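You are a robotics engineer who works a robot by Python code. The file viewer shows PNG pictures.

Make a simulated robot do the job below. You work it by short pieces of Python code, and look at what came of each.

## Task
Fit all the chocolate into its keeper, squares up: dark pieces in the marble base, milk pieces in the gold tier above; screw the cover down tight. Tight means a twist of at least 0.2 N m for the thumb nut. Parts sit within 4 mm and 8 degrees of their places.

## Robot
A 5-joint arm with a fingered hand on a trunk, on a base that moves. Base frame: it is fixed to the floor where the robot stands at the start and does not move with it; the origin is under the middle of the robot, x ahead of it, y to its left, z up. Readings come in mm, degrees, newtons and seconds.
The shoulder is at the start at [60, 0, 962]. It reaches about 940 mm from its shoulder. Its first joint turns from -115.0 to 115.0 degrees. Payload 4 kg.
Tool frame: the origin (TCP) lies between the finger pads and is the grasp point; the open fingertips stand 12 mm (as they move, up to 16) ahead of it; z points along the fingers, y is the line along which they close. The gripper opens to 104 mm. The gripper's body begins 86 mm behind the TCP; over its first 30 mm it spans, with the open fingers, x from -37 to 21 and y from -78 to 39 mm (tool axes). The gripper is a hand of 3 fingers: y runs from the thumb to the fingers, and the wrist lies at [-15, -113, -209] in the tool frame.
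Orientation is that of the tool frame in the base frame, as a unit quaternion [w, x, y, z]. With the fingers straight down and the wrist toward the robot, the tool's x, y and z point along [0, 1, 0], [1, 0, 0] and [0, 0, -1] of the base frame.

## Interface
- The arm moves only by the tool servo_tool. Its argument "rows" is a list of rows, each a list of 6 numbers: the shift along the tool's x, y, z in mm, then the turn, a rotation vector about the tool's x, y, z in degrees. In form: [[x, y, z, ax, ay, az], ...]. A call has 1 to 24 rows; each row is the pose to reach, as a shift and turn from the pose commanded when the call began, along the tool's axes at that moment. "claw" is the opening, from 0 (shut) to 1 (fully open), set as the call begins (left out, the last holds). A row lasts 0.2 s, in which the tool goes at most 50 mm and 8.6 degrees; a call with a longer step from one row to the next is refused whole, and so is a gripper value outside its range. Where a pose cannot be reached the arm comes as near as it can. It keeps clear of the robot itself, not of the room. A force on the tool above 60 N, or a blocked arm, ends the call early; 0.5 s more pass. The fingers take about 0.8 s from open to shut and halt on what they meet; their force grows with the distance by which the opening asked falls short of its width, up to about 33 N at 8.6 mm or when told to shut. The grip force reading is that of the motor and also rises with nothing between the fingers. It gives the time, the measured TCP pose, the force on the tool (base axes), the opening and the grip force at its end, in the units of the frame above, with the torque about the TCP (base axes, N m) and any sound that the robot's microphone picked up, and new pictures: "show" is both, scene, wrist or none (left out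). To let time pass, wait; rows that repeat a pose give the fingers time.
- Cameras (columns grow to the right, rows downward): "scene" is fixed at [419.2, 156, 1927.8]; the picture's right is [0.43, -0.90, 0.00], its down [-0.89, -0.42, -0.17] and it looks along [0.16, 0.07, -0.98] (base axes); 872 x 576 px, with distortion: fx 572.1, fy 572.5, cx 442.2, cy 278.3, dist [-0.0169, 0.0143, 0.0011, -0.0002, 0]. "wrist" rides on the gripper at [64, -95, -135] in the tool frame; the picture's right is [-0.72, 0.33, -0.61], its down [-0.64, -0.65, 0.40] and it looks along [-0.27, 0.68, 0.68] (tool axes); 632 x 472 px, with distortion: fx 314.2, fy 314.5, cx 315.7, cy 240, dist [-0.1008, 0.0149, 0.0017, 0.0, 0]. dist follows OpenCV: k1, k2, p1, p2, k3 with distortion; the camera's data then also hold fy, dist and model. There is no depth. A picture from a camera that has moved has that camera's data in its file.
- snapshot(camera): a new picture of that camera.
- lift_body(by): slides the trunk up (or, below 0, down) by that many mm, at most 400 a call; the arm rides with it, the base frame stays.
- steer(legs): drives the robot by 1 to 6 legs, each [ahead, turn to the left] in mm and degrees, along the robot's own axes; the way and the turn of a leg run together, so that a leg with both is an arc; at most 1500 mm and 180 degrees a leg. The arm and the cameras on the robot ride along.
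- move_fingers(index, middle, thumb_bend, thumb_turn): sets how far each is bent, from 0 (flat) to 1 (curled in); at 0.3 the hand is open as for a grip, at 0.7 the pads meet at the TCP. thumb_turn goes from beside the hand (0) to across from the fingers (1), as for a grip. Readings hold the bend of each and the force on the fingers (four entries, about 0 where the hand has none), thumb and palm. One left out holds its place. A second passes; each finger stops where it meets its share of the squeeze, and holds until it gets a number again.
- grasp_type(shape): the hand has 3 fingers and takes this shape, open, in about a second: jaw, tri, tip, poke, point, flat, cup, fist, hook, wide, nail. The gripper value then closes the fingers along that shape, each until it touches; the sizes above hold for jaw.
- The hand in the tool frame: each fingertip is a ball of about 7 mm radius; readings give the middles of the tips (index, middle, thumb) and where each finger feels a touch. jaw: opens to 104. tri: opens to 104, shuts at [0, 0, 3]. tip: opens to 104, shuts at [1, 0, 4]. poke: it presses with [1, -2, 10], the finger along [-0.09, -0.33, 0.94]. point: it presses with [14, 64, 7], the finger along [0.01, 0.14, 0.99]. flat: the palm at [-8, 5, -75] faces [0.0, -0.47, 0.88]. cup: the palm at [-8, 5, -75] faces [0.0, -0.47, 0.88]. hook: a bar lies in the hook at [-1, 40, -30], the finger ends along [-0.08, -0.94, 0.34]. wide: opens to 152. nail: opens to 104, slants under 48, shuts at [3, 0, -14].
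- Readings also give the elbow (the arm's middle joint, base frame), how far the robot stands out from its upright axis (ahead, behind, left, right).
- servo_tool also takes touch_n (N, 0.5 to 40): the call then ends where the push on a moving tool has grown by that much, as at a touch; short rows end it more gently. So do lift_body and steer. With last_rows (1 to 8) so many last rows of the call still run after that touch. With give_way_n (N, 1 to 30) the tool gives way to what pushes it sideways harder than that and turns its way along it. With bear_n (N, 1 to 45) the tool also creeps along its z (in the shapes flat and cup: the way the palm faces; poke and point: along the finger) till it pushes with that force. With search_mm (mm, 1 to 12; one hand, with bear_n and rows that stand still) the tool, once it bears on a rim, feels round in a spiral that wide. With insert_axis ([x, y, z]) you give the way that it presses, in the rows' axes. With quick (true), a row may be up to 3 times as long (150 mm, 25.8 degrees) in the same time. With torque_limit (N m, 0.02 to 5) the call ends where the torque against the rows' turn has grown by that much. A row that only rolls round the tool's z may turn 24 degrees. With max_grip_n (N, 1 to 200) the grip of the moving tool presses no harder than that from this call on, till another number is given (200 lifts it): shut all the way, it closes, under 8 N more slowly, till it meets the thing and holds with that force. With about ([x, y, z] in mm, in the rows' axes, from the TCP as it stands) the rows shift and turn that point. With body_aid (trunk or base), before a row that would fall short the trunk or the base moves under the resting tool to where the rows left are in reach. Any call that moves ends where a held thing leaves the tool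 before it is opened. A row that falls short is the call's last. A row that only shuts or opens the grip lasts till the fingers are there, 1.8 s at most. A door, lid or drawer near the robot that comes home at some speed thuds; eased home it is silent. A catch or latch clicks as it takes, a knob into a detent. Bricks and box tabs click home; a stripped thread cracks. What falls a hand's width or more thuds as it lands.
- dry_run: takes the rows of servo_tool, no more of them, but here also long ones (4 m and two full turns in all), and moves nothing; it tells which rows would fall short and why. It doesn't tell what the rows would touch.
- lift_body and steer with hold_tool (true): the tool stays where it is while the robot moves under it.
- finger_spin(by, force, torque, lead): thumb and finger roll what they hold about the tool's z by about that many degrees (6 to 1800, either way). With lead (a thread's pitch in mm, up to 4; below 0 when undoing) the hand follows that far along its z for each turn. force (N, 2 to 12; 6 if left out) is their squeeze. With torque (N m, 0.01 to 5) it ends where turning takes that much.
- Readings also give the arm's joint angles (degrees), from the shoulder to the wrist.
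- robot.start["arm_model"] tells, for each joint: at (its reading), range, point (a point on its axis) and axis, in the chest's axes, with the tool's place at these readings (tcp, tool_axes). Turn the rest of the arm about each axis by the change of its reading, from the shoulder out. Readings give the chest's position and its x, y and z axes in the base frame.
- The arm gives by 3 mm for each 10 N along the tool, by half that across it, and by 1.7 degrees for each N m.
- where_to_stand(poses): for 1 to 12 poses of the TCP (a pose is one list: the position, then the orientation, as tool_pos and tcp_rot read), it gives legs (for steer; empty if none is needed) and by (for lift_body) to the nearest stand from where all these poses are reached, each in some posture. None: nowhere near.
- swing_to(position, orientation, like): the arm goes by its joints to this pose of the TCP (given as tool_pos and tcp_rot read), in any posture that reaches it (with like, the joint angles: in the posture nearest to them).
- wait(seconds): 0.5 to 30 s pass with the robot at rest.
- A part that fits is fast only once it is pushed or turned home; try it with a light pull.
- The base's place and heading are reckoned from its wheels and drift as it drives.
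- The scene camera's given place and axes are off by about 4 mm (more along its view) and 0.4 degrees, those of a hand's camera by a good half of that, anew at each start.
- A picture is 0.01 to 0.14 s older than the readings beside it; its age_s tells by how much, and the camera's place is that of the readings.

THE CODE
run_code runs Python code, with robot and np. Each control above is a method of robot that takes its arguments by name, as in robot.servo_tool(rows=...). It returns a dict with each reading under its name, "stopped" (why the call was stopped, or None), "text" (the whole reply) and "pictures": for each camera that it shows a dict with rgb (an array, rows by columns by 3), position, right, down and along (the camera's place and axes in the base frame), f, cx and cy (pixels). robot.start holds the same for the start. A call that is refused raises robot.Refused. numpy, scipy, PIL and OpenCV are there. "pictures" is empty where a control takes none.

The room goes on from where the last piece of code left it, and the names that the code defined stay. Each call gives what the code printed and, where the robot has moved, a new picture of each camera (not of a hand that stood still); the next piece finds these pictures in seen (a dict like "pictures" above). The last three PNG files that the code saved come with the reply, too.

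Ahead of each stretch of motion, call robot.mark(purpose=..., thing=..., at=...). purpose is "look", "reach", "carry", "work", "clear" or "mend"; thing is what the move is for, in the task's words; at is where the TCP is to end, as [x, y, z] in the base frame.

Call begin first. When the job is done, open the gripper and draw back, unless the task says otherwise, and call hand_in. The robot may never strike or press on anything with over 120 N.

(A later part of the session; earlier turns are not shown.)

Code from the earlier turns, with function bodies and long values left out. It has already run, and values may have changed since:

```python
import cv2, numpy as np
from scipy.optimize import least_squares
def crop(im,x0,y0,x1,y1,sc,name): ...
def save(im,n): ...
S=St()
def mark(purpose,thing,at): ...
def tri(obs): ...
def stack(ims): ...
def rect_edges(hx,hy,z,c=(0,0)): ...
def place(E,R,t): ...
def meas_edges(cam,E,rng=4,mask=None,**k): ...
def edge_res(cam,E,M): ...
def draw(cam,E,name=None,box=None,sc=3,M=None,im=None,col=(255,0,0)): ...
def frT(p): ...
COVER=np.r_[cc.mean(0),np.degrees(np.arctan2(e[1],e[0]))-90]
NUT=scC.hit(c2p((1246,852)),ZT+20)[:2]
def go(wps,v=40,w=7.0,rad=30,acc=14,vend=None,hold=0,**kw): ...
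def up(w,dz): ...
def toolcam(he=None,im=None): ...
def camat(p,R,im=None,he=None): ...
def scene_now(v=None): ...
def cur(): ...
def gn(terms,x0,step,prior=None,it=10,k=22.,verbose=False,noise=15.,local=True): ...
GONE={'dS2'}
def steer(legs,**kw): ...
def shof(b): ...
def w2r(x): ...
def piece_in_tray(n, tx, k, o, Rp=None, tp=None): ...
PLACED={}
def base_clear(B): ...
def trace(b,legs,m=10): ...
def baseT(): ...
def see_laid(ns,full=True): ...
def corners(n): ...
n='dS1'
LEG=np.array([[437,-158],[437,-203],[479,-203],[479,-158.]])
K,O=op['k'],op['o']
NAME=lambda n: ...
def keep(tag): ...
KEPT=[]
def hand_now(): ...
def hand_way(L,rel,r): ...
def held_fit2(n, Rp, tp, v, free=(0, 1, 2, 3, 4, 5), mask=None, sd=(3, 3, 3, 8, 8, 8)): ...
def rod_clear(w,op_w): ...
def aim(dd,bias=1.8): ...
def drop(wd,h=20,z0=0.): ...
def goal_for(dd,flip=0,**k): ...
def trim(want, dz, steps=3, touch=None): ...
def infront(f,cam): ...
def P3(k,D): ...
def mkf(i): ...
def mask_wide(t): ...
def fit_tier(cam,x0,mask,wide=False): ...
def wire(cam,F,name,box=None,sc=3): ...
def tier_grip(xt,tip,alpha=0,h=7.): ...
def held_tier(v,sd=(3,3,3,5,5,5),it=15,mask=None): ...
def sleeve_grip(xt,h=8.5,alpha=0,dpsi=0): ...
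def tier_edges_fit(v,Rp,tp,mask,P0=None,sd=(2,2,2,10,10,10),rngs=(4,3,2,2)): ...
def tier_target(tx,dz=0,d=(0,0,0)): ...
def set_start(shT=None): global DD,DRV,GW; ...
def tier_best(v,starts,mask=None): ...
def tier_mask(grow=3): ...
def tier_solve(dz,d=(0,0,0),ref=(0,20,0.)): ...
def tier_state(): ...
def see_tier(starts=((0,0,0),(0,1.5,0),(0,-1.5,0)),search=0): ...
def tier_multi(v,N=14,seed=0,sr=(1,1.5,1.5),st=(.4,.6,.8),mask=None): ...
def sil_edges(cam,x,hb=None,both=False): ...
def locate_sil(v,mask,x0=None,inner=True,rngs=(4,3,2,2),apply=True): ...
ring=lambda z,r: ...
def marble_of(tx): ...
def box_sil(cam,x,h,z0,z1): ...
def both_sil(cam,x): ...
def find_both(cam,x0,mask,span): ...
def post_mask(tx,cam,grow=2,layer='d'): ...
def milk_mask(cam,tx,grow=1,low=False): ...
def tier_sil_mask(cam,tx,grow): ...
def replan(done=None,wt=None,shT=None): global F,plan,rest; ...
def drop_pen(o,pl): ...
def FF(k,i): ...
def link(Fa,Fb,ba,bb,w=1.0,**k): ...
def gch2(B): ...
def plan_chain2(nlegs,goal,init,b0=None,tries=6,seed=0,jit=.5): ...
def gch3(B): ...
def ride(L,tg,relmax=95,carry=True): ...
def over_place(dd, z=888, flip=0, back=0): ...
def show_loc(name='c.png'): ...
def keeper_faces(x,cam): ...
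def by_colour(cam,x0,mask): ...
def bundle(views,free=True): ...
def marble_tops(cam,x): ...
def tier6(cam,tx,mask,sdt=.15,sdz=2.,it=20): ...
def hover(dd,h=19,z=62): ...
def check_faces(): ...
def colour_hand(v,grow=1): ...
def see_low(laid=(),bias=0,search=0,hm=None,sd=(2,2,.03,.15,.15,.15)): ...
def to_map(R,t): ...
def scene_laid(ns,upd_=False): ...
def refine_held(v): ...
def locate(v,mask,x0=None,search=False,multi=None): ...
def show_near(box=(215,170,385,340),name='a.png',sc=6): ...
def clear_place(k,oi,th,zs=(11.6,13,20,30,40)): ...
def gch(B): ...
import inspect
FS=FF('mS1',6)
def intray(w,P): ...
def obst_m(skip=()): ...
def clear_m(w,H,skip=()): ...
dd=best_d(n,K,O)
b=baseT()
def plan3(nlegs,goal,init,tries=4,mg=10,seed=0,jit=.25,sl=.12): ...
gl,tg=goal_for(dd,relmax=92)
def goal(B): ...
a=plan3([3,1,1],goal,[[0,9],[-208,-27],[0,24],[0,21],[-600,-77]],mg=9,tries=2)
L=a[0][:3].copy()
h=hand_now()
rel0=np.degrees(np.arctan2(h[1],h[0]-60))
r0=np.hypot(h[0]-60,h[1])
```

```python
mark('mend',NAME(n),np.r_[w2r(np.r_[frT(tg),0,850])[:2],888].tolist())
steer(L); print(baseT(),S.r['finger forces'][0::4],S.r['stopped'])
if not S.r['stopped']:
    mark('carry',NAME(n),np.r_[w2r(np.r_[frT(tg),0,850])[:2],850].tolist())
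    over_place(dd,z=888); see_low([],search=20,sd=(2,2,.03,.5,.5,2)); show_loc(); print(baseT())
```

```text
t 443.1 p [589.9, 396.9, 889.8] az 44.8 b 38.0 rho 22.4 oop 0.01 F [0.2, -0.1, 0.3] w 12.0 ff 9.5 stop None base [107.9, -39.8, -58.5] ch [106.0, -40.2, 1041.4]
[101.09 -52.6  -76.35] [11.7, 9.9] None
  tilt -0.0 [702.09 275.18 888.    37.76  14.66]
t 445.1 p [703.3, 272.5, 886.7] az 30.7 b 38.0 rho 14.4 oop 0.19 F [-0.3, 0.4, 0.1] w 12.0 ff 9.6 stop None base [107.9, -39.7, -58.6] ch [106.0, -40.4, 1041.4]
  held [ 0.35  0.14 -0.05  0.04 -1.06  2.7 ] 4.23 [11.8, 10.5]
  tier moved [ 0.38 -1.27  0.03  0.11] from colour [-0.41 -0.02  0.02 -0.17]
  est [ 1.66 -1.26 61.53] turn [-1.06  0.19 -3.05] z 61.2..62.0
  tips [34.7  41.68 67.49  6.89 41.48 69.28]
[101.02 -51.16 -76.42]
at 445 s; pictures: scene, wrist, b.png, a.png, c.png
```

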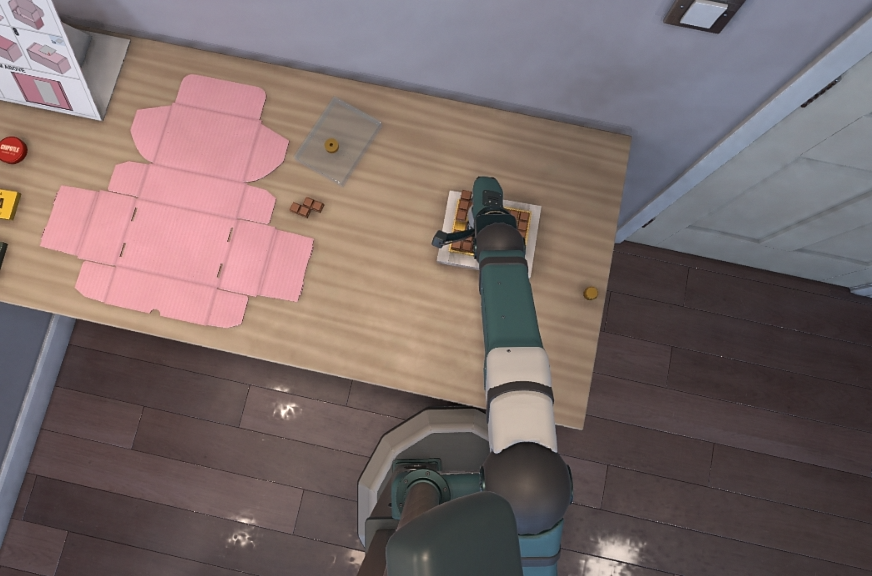

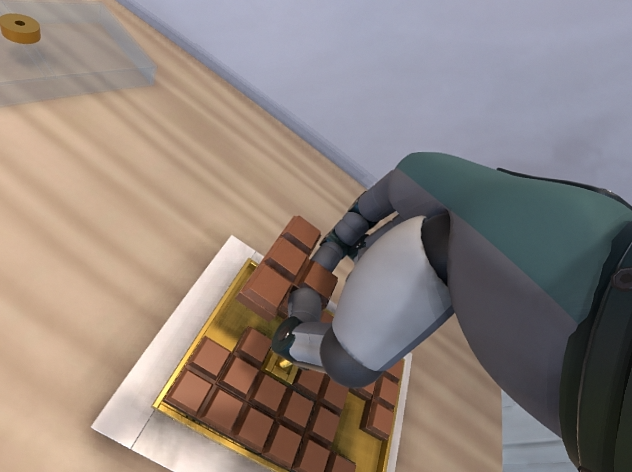

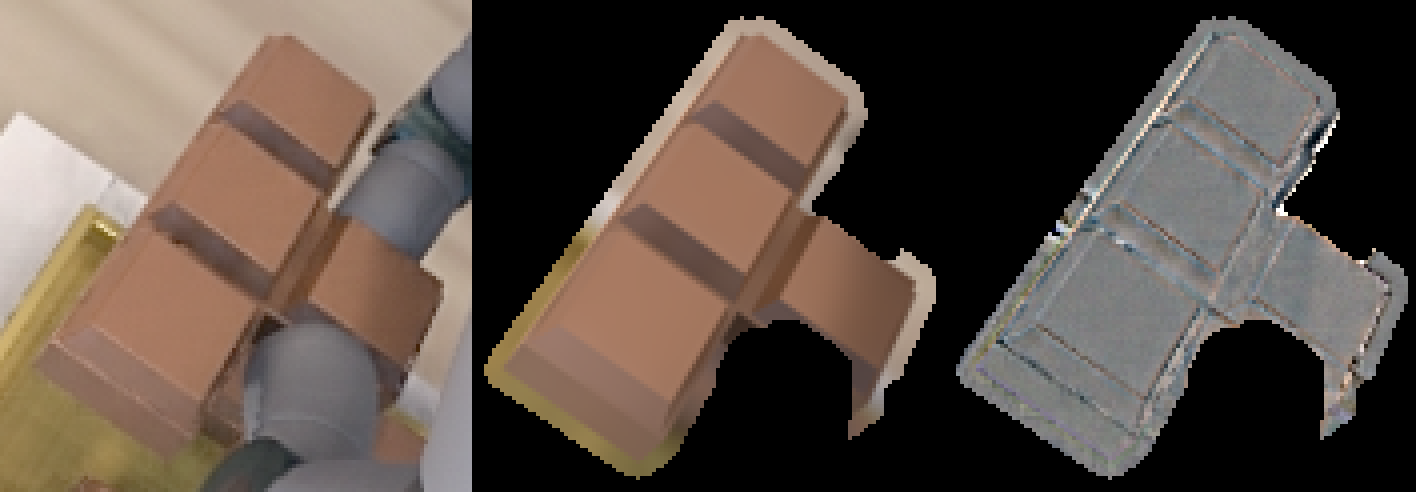

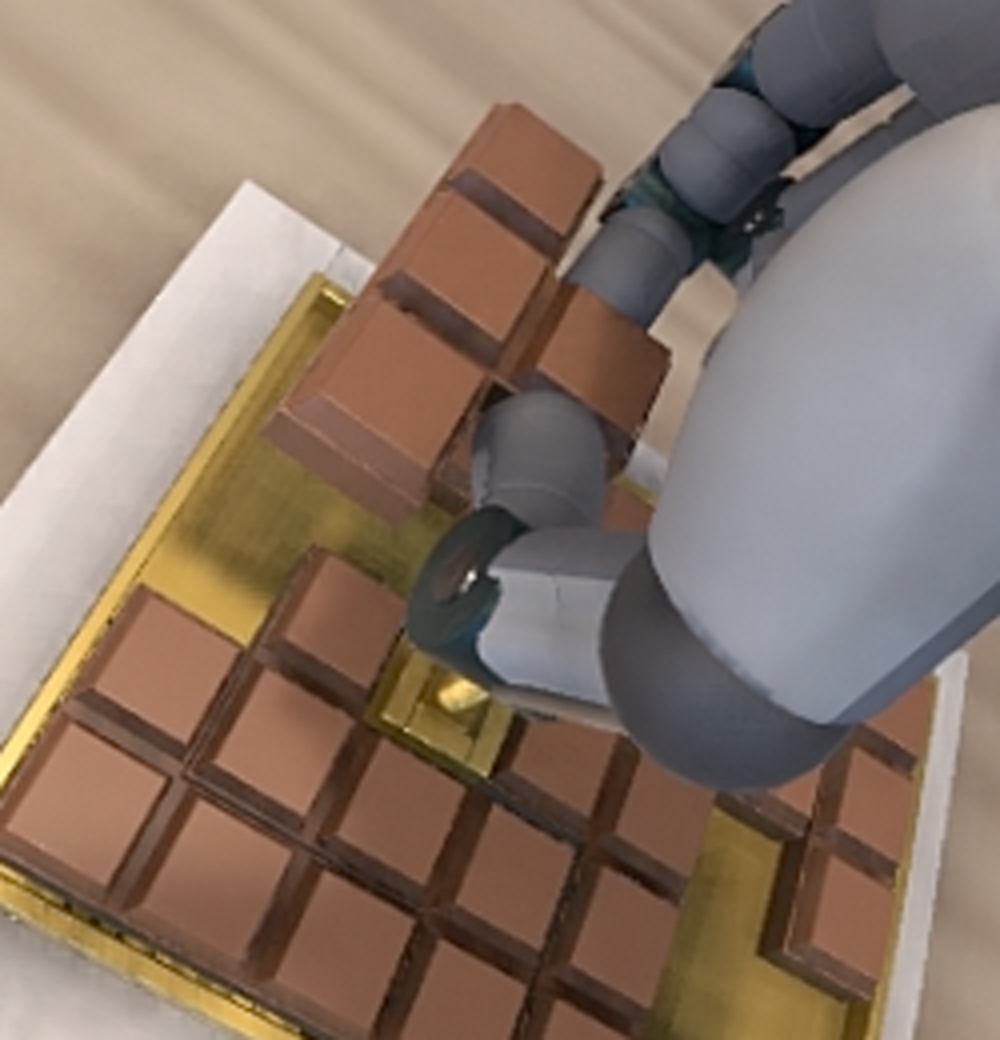

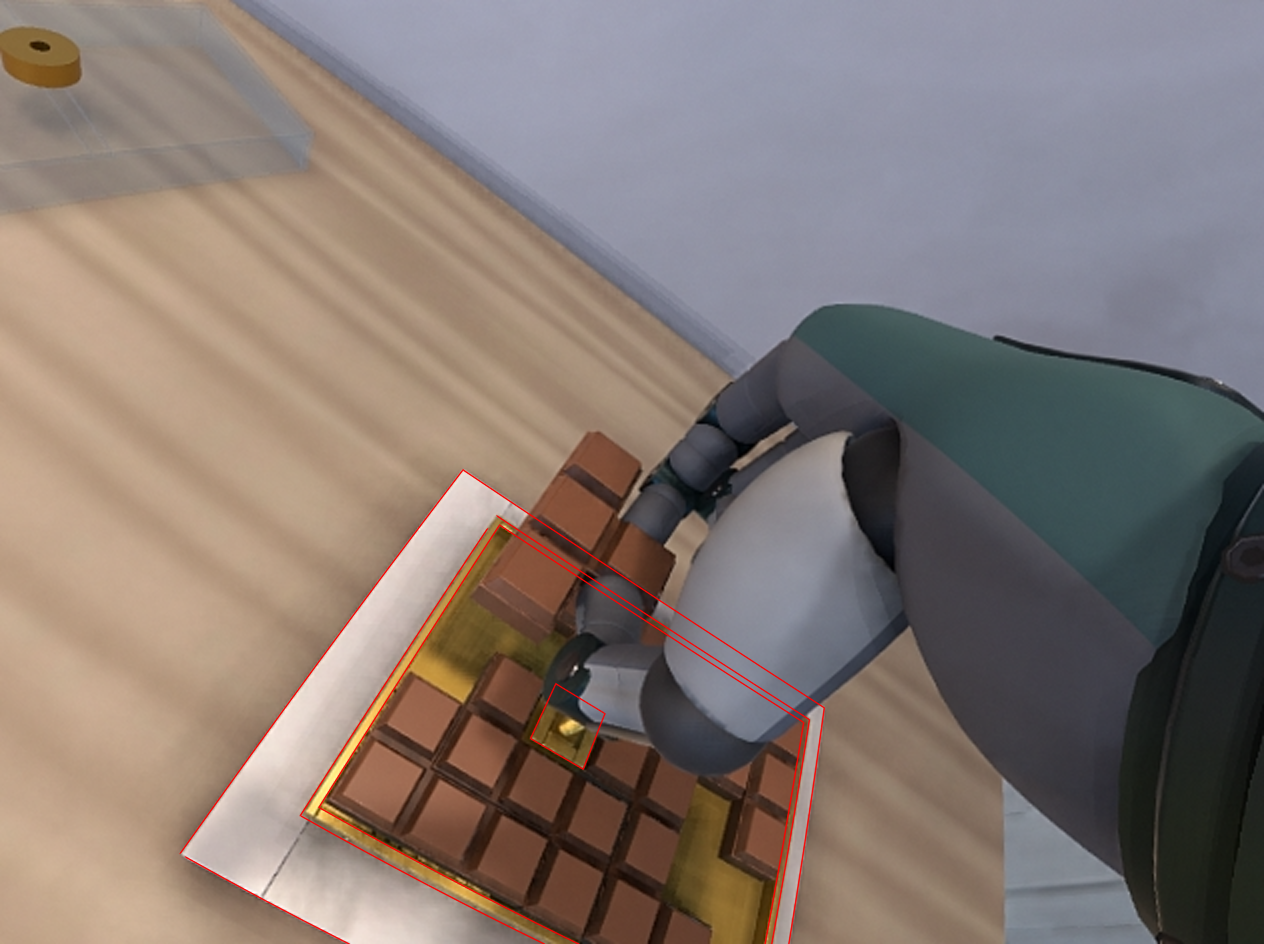

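```python
keep('cover2'); refine_held(S.v)
want=np.array([-0.7,-0.2,-0.9]); wp,tilt=aim(want,0); print(tilt,rod_clear(up(wp,12),22))
go([up(wp,45),up(wp,19)],v=22,acc=8,rad=12)
see_low(['mL','mZ2','mZ1'],sd=(2,2,.03,.5,.5,2)); print(corners(n))
```

```text
refine [-0.1  -0.01 -0.98  0.55 -0.2   0.24] 4.26
  refine [-0.05  0.11 -0.63 -0.06 -0.31 -0.05] 4.24
  tips [ 16.55  -5.37   4.65  18.32 -33.14   6.07]
-3.2580752943956304 (np.float64(6.999998901954507), np.float64(8.9615942732484))
t 447.0 p [702.3, 274.9, 845.5] az 31.0 b 38.7 rho 11.8 oop 0.21 F [0.0, -1.0, -0.3] w 12.0 ff 9.9 stop None base [107.9, -39.7, -58.6] ch [106.1, -40.3, 1041.4]
  held [-0.02  0.05  0.05  0.28 -0.08  0.05] 4.38 [11.7, 10.4]
   starts [(0.476, [-0.0, 0.1, -0.0, -0.4]), (0.468, [-0.1, 0.1, -0.1, -0.3]), (0.481, [0.1, 0.2, 0.0, -0.3]), (0.475, [0.1, -0.0, 0.1, -0.6]), (0.474, [-0.0, 0.2, 0.0, -0.3])]
  tier moved [ 0.4   0.76 -0.11  1.97] from colour [-0.12  0.09 -0.05 -0.3 ]
  est [-0.89  1.04 19.11] turn [-3.12 -0.02 -0.69] z 18.3..20.5
    mL [-0.18  0.34 -0.15] sd [0. 0.] 4.6;    mZ2 [-0.23  0.44  0.03] sd [0.01 0.01] 3.9;    mZ1 [-0.04  0.45 -0.15] sd [0.01 0.01] 3.6; mean [-0.15  0.41]
  tips [33.55 44.65 24.47  5.75 43.27 25.83]
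[[-10.25  70.9   18.3 ]
 [-10.47  51.87  19.34]
 [  9.52  51.63  19.35]
 [  9.28  31.66  20.44]
 [ 28.34  31.44  20.45]
 [ 28.58  51.4   19.36]
 [ 48.58  51.16  19.38]
 [ 48.81  70.19  18.34]]
at 447 s; pictures: scene, wrist, b.png, a.png
```

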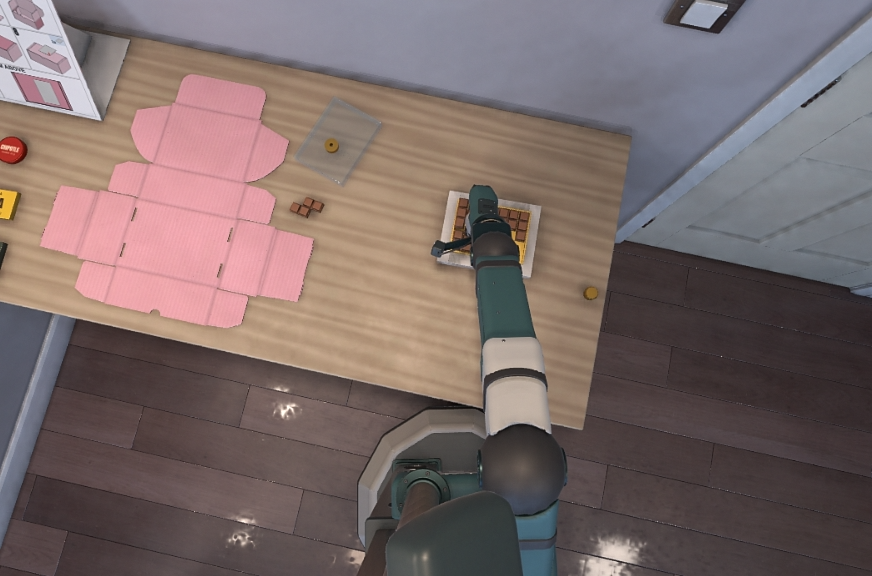

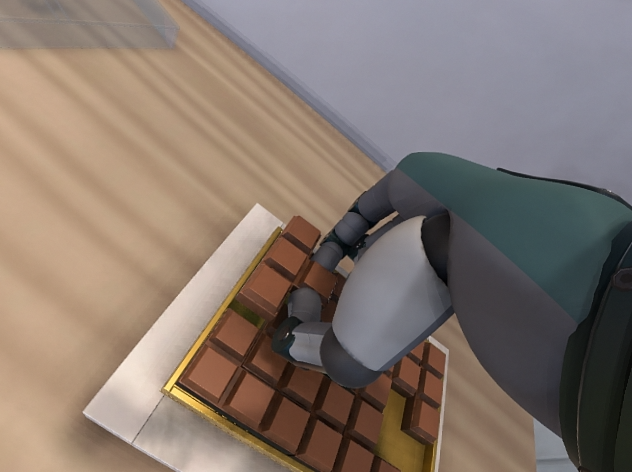

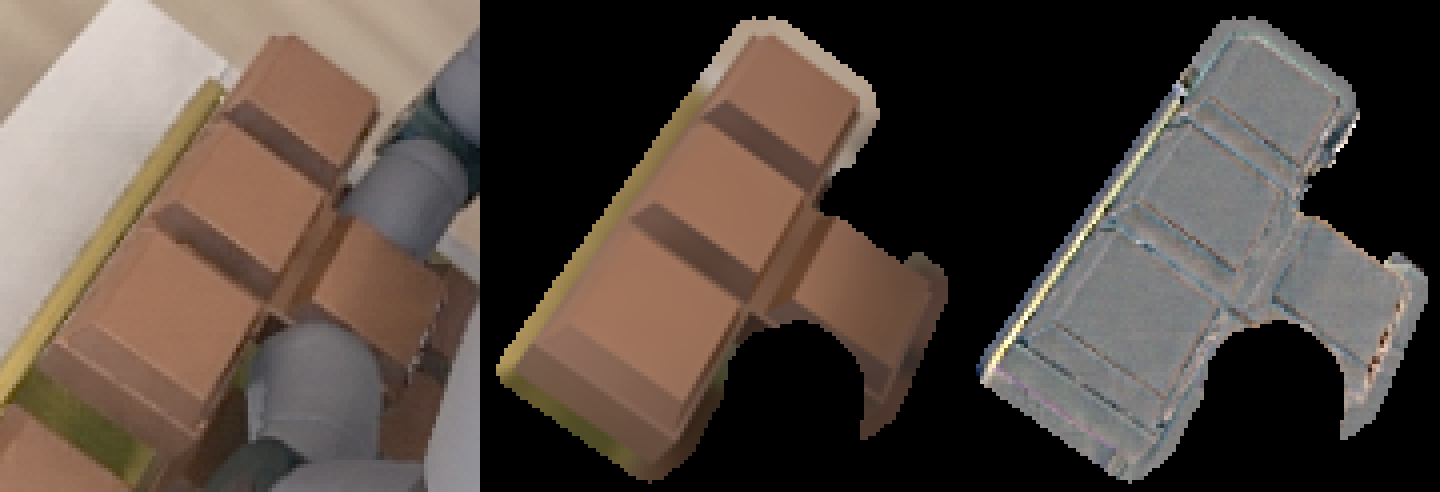

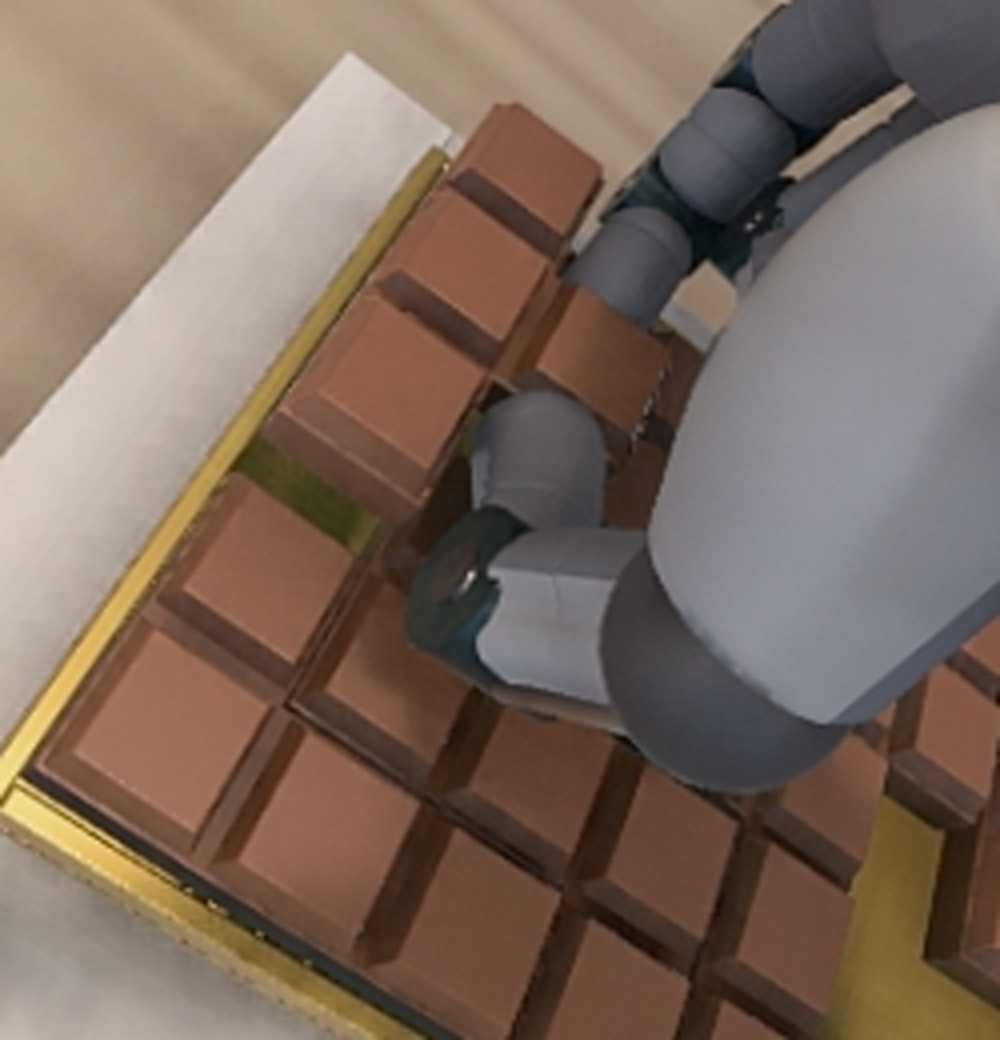

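```python
ct=toolcam().t; c_=np.array([19,-20,6.])
def dep(Rp,tp): p=Rp@c_+tp; return p.round(2),np.linalg.norm(p-ct).round(2)
print('close',dep(*S.Pclose)); print('now',dep(S.Rp,S.tp))
keepP=(S.Rp.copy(),S.tp.copy())
a=held_fit2(n,*S.Pclose,S.vheld,sd=(2,2,.03,2,2,2),mask=colour_hand(S.vheld)); print('lift',dep(*a[:2]),a[4])
b_=held_fit2(n,a[0],a[1],S.v,sd=(2,2,.03,1,1,2),mask=colour_hand(S.v)); print('now, depth of lift',dep(*b_[:2]),b_[2],b_[4]); save(S.T.pic(S.fx,4),'b.png')
S.Rp,S.tp=b_[:2]; print(piece_in_tray(n,S.tx,K,O))
A=S.vheld.im.astype(float); Bv=S.v.im.astype(float)
crop(np.hstack([S.vheld.im[200:340,220:360],S.v.im[200:340,220:360]]),0,0,280,140,5,'a.png')
print(S.vheld.__dict__.keys(), S.r['fingertips'])
```

```text
close (array([  1.62,  -1.48, -13.01]), np.float64(162.87))
now (array([  2.36,  -1.75, -14.97]), np.float64(161.01))
lift (array([  1.69,  -1.08, -13.36]), np.float64(162.82)) 3.76463686919802
now, depth of lift (array([  1.86,  -0.54, -13.66]), np.float64(162.86)) [ 0.43  0.48 -0.03 -2.24 -1.79  0.04] 4.44888731609963
(array([ 0.43,  0.74, 17.74]), array([-3.22, -1.11, -0.52]), (np.float64(16.350656506555424), np.float64(19.302867763848667)))
dict_keys(['R', 't', 'f', 'fy', 'cx', 'cy', 'd', 'im', 'p', 'Rt', 'tag', 'kind', 'rd', 'stand']) [[3.9, 12.9, -13.1], [-7.8, -1.4, -57.5], [3.7, -14.9, -15.0]]
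at 447 s; pictures: b.png, a.png
```

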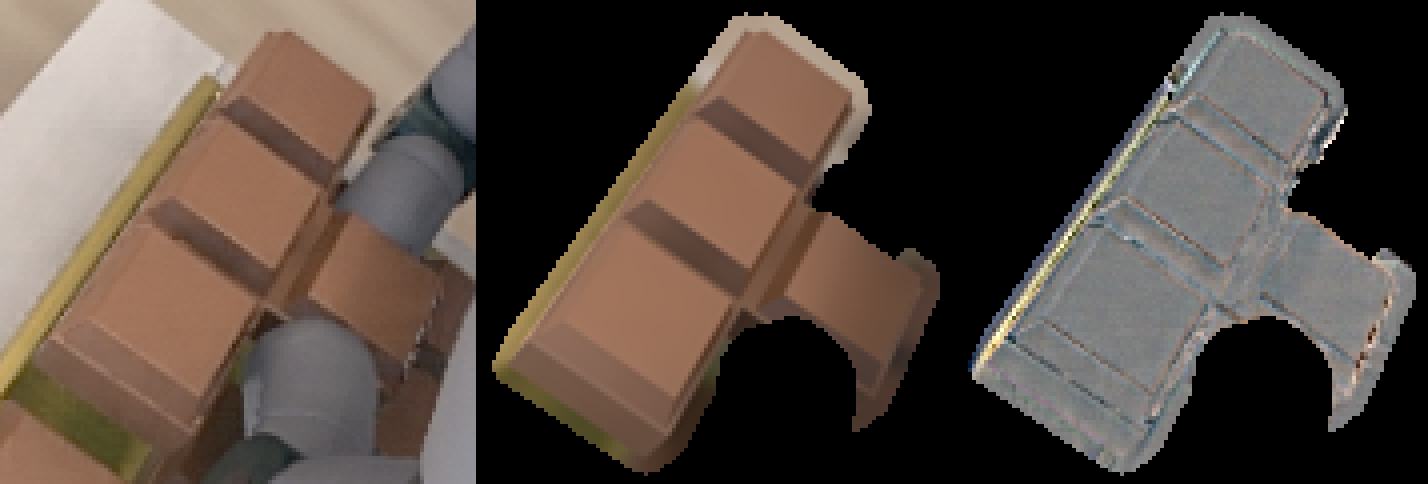

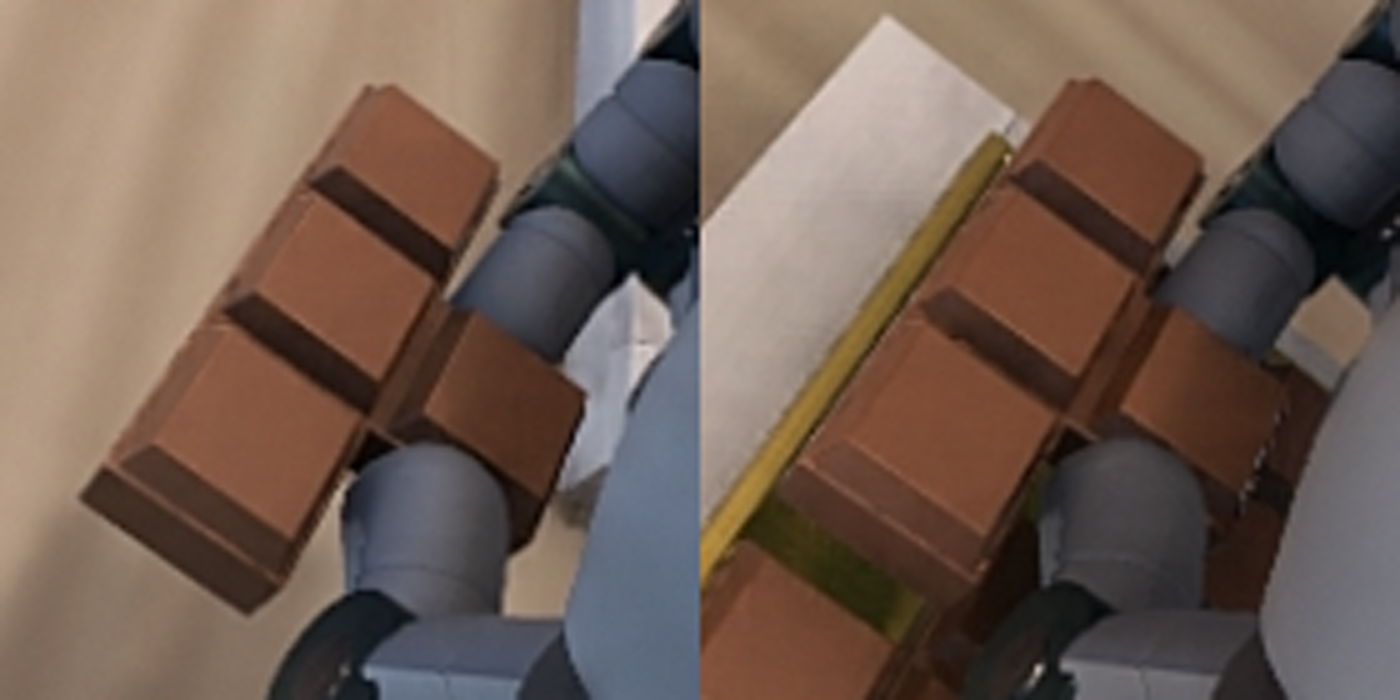

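```python
want=np.array([-0.6,-0.1,-0.6]); trim(want,-4.8,steps=4,touch=1.5)
see_low(['mL','mZ2','mZ1'],sd=(2,2,.03,.3,.3,2)); print(corners(n),dep(S.Rp,S.tp))
```

```text
trimmed [-0.75 -1.2  -4.74 -0.52 -0.01] tilt -3.6 [0.4, -0.7, -0.8] [11.6, 10.5]  t 448.0
  held [ 0.03 -0.12 -0.1   0.22  0.35  0.1 ] 4.46 [11.6, 10.5]
   starts [(0.485, [-0.1, 0.1, -0.0, -0.3]), (0.486, [-0.1, 0.1, -0.0, -0.3]), (0.496, [0.1, 0.2, 0.1, -0.2]), (0.482, [0.0, 0.0, 0.1, -0.3]), (0.49, [-0.1, 0.2, 0.0, -0.3])]
  tier moved [-0.24 -0.41  0.13  0.17] from colour [ 0.02  0.03  0.13 -0.35]
  est [-0.52 -0.25 13.43] turn [-3.06 -0.42 -0.76] z 12.4..14.8
    mL [-0.28  0.52 -0.46] sd [0. 0.] 4.8;    mZ2 [-0.34  0.54 -0.12] sd [0.01 0.01] 4.3;    mZ1 [-0.25  0.49 -0.3 ] sd [0.01 0.01] 3.8; mean [-0.29  0.52]
  tips [32.75 43.48 20.    4.96 42.21 21.57]
[[ -9.85  69.64  12.43]
 [-10.1   50.61  13.44]
 [  9.89  50.35  13.6 ]
 [  9.62  30.38  14.66]
 [ 28.68  30.13  14.81]
 [ 28.95  50.1   13.74]
 [ 48.95  49.84  13.89]
 [ 49.21  68.87  12.88]] (array([  1.97,  -0.66, -13.66]), np.float64(162.75))
at 448 s; pictures: scene, wrist, b.png, a.png
```

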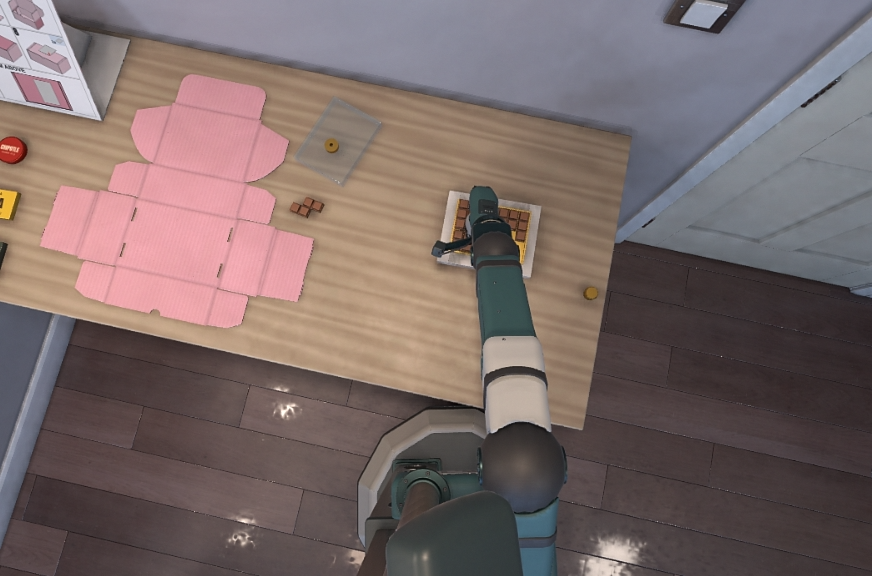

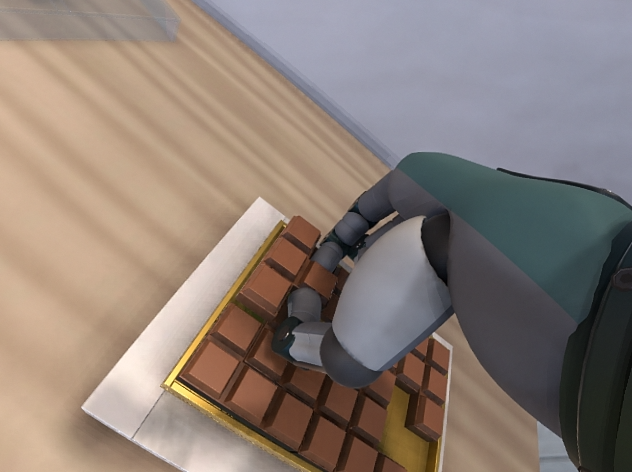

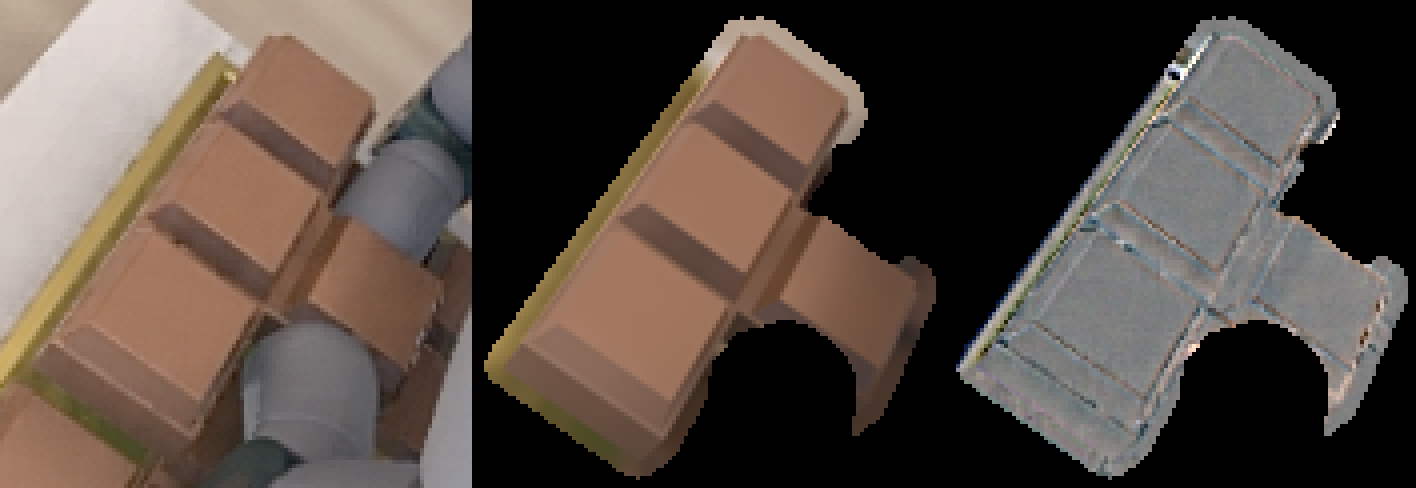

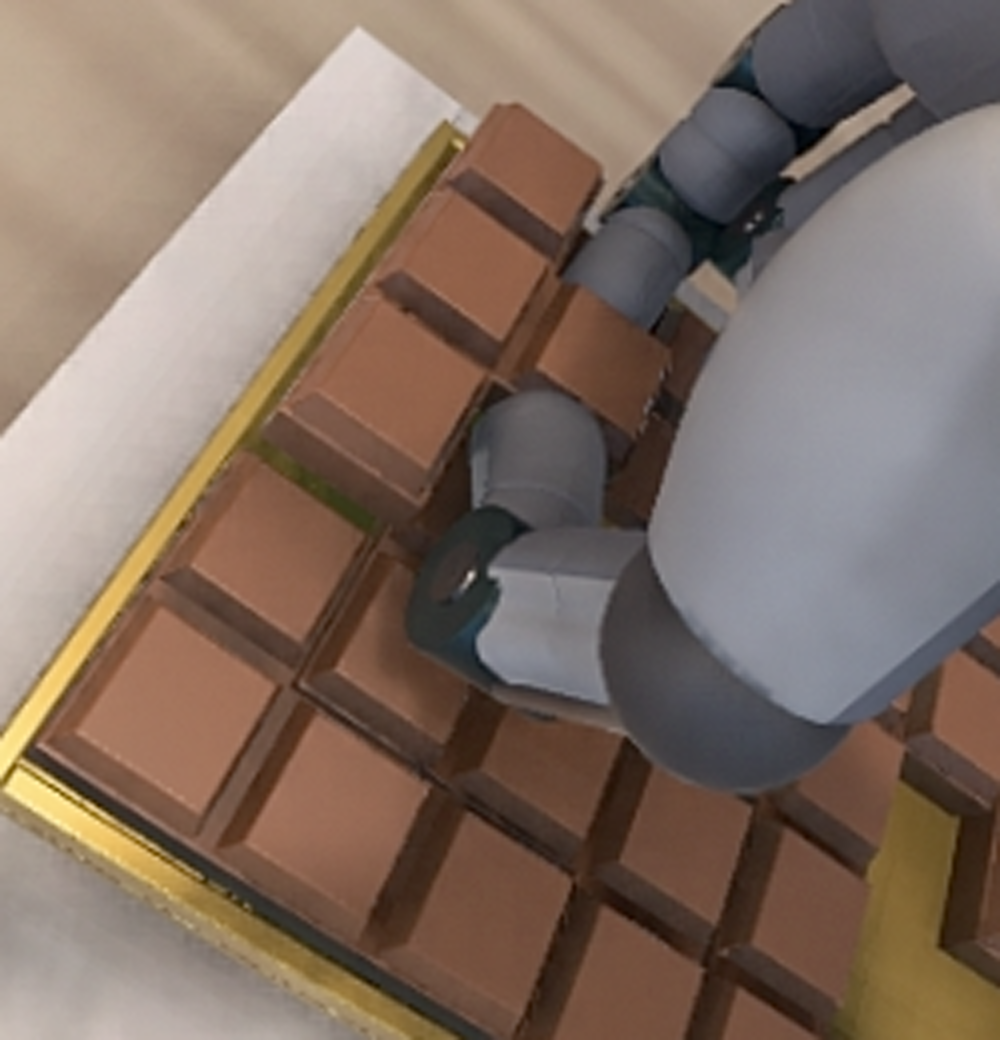

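```python
mark('clear',NAME(n),up(cur(),50)); drop(22,h=50); PLACED[n]=(K,O,dd); GONE.add(n); see_laid(['mT']); keep('cover3')
```

```text
t 450.7 p [699.0, 273.3, 889.4] az 31.1 b 38.2 rho 11.8 oop 0.04 F [-0.1, -0.3, -0.2] w 22.9 ff 0.0 stop None base [107.9, -39.7, -58.6] ch [106.2, -40.3, 1041.4]
  tier moved [-1.46 -0.43 -0.15 -1.22] from colour [-0.41  0.01  0.09  0.14]
  mT flat [-0.28 -0.48 -0.48] 5.01 free [-0.3  -0.68 -0.58  0.11 -1.33 -0.11] 4.90 sd [0.01 0.01 0.02]
at 451 s; pictures: scene, wrist, b.png, a.png
```

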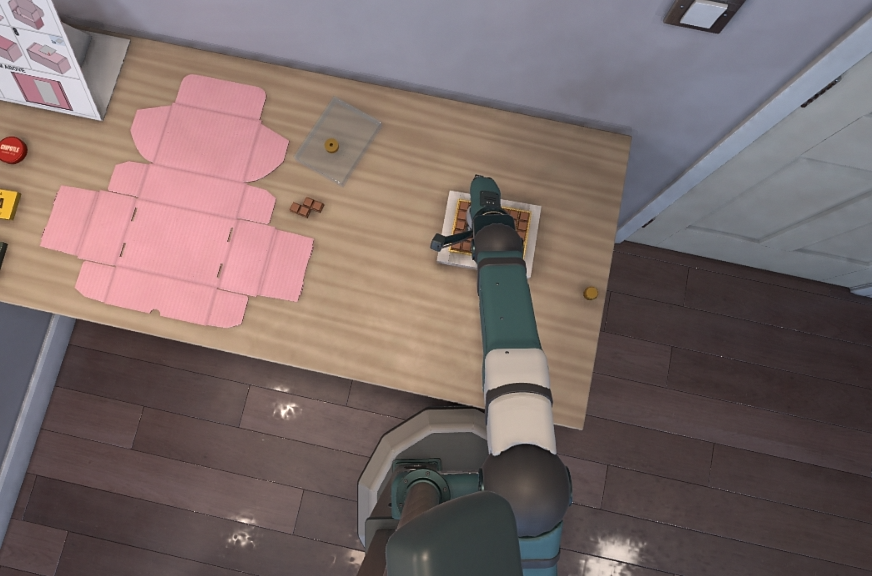

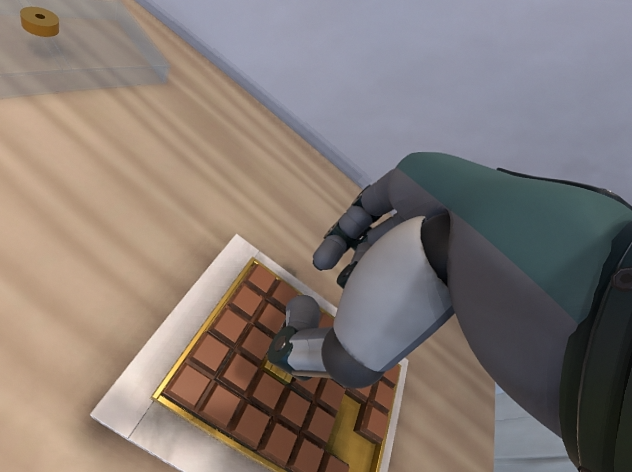

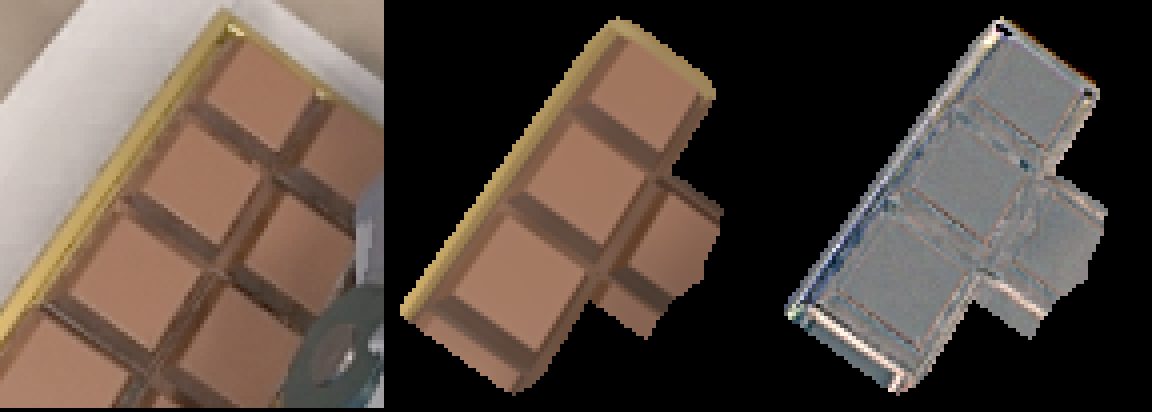

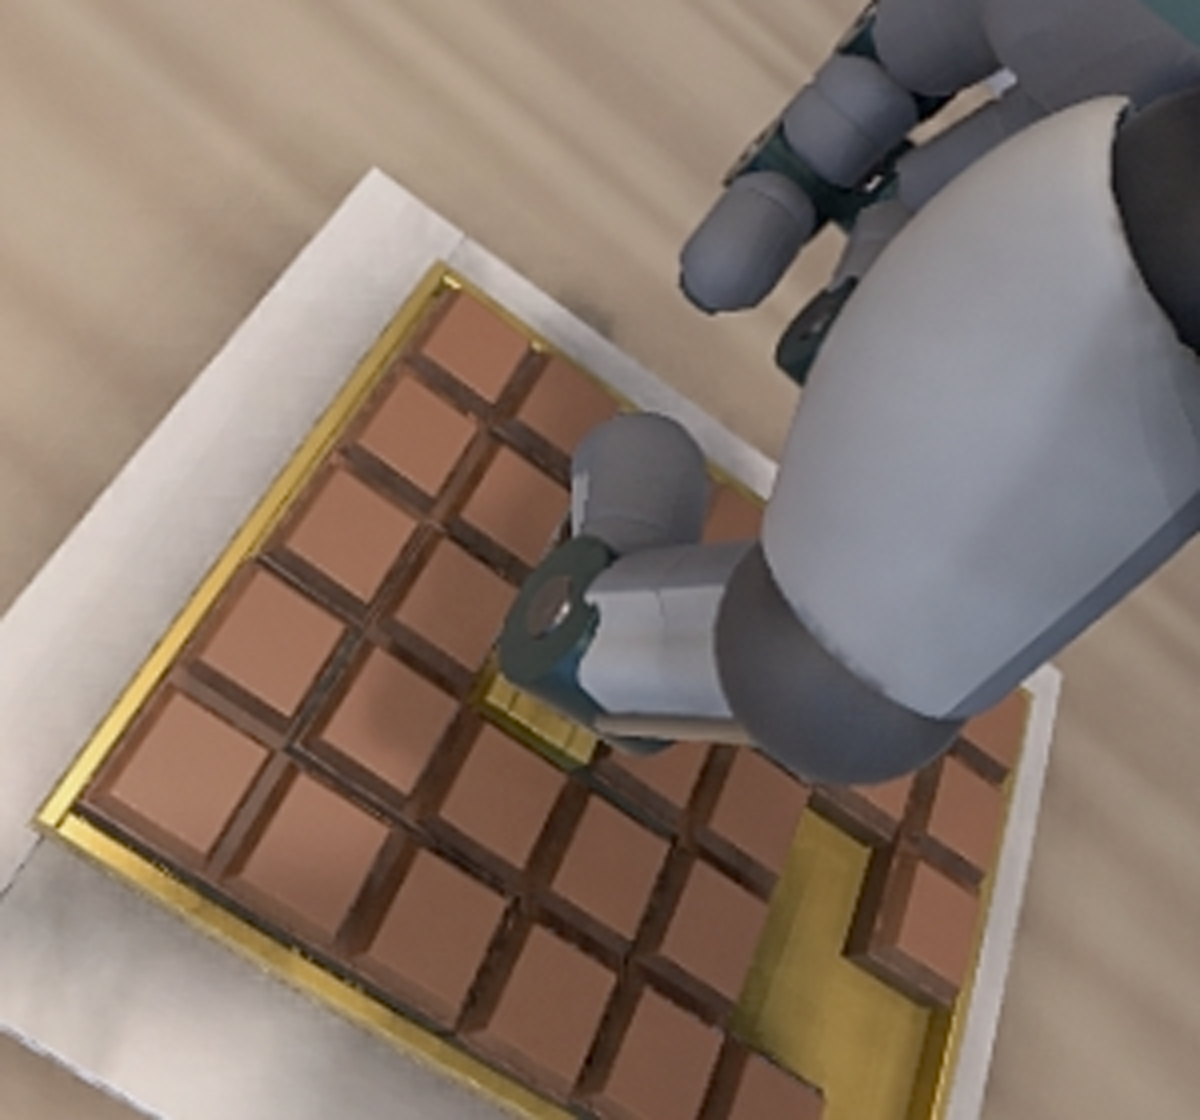

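```python
for i,k in enumerate(KEPT): print(i,k[0],k[1].t.round(0),k[1].proj(np.r_[COVER[:2],830]).round(),k[1].proj(np.r_[NUT[:2],810]).round())
sc=scene_now(); print(type(sc),sc.t)
crop(sc.im,280,85,400,200,8,'a.png')
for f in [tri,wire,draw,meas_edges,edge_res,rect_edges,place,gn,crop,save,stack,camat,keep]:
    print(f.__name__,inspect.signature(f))
print([m for m in dir(sc) if not m.startswith('_')])
```

```text
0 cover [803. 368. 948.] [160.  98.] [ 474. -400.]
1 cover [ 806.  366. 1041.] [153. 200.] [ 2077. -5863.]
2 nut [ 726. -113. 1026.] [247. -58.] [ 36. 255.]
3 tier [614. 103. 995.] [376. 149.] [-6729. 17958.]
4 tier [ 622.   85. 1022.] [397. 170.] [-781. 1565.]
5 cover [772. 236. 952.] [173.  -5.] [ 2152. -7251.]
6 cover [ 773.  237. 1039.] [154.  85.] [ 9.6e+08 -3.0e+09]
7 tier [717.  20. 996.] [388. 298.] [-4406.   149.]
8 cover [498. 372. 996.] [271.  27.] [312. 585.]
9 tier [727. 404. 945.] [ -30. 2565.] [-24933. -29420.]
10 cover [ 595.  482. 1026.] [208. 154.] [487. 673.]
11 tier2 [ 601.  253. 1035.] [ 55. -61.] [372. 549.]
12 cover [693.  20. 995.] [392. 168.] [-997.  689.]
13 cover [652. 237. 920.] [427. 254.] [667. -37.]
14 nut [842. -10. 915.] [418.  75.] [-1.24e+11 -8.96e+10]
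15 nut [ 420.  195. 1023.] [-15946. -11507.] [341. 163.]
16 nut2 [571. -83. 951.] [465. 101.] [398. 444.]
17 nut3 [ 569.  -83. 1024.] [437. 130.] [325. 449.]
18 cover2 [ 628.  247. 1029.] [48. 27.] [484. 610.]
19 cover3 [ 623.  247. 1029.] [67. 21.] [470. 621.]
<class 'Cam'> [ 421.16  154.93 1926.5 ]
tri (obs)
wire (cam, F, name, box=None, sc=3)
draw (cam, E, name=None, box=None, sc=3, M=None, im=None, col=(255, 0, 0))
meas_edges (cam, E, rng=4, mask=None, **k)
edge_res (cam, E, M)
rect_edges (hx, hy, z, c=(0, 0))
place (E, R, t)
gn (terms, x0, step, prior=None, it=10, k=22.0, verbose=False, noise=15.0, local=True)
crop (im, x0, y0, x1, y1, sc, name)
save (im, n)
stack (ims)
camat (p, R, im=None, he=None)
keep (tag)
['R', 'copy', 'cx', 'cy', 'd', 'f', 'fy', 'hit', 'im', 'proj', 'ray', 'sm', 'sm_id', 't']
at 451 s; pictures: a.png
```

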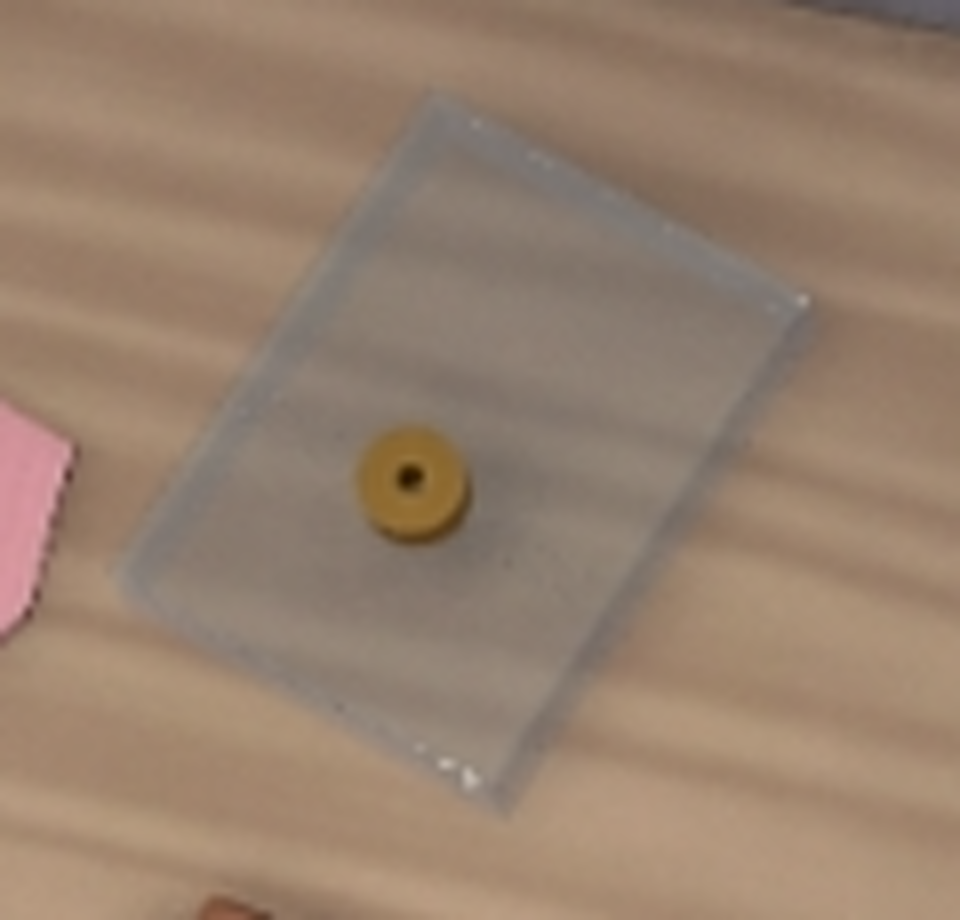

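```python
from PIL import Image
def cr(i,box,sc): 
    x0,y0,x1,y1=box; return np.array(Image.fromarray(KEPT[i][1].im[y0:y1,x0:x1]).resize(((x1-x0)*sc,(y1-y0)*sc),Image.LANCZOS))
save(cr(0,(20,0,330,220),4),'a.png'); save(cr(1,(30,100,300,300),5),'b.png'); save(cr(10,(90,70,340,240),5),'c.png')
```

```text
at 451 s; pictures: a.png, b.png, c.png
```

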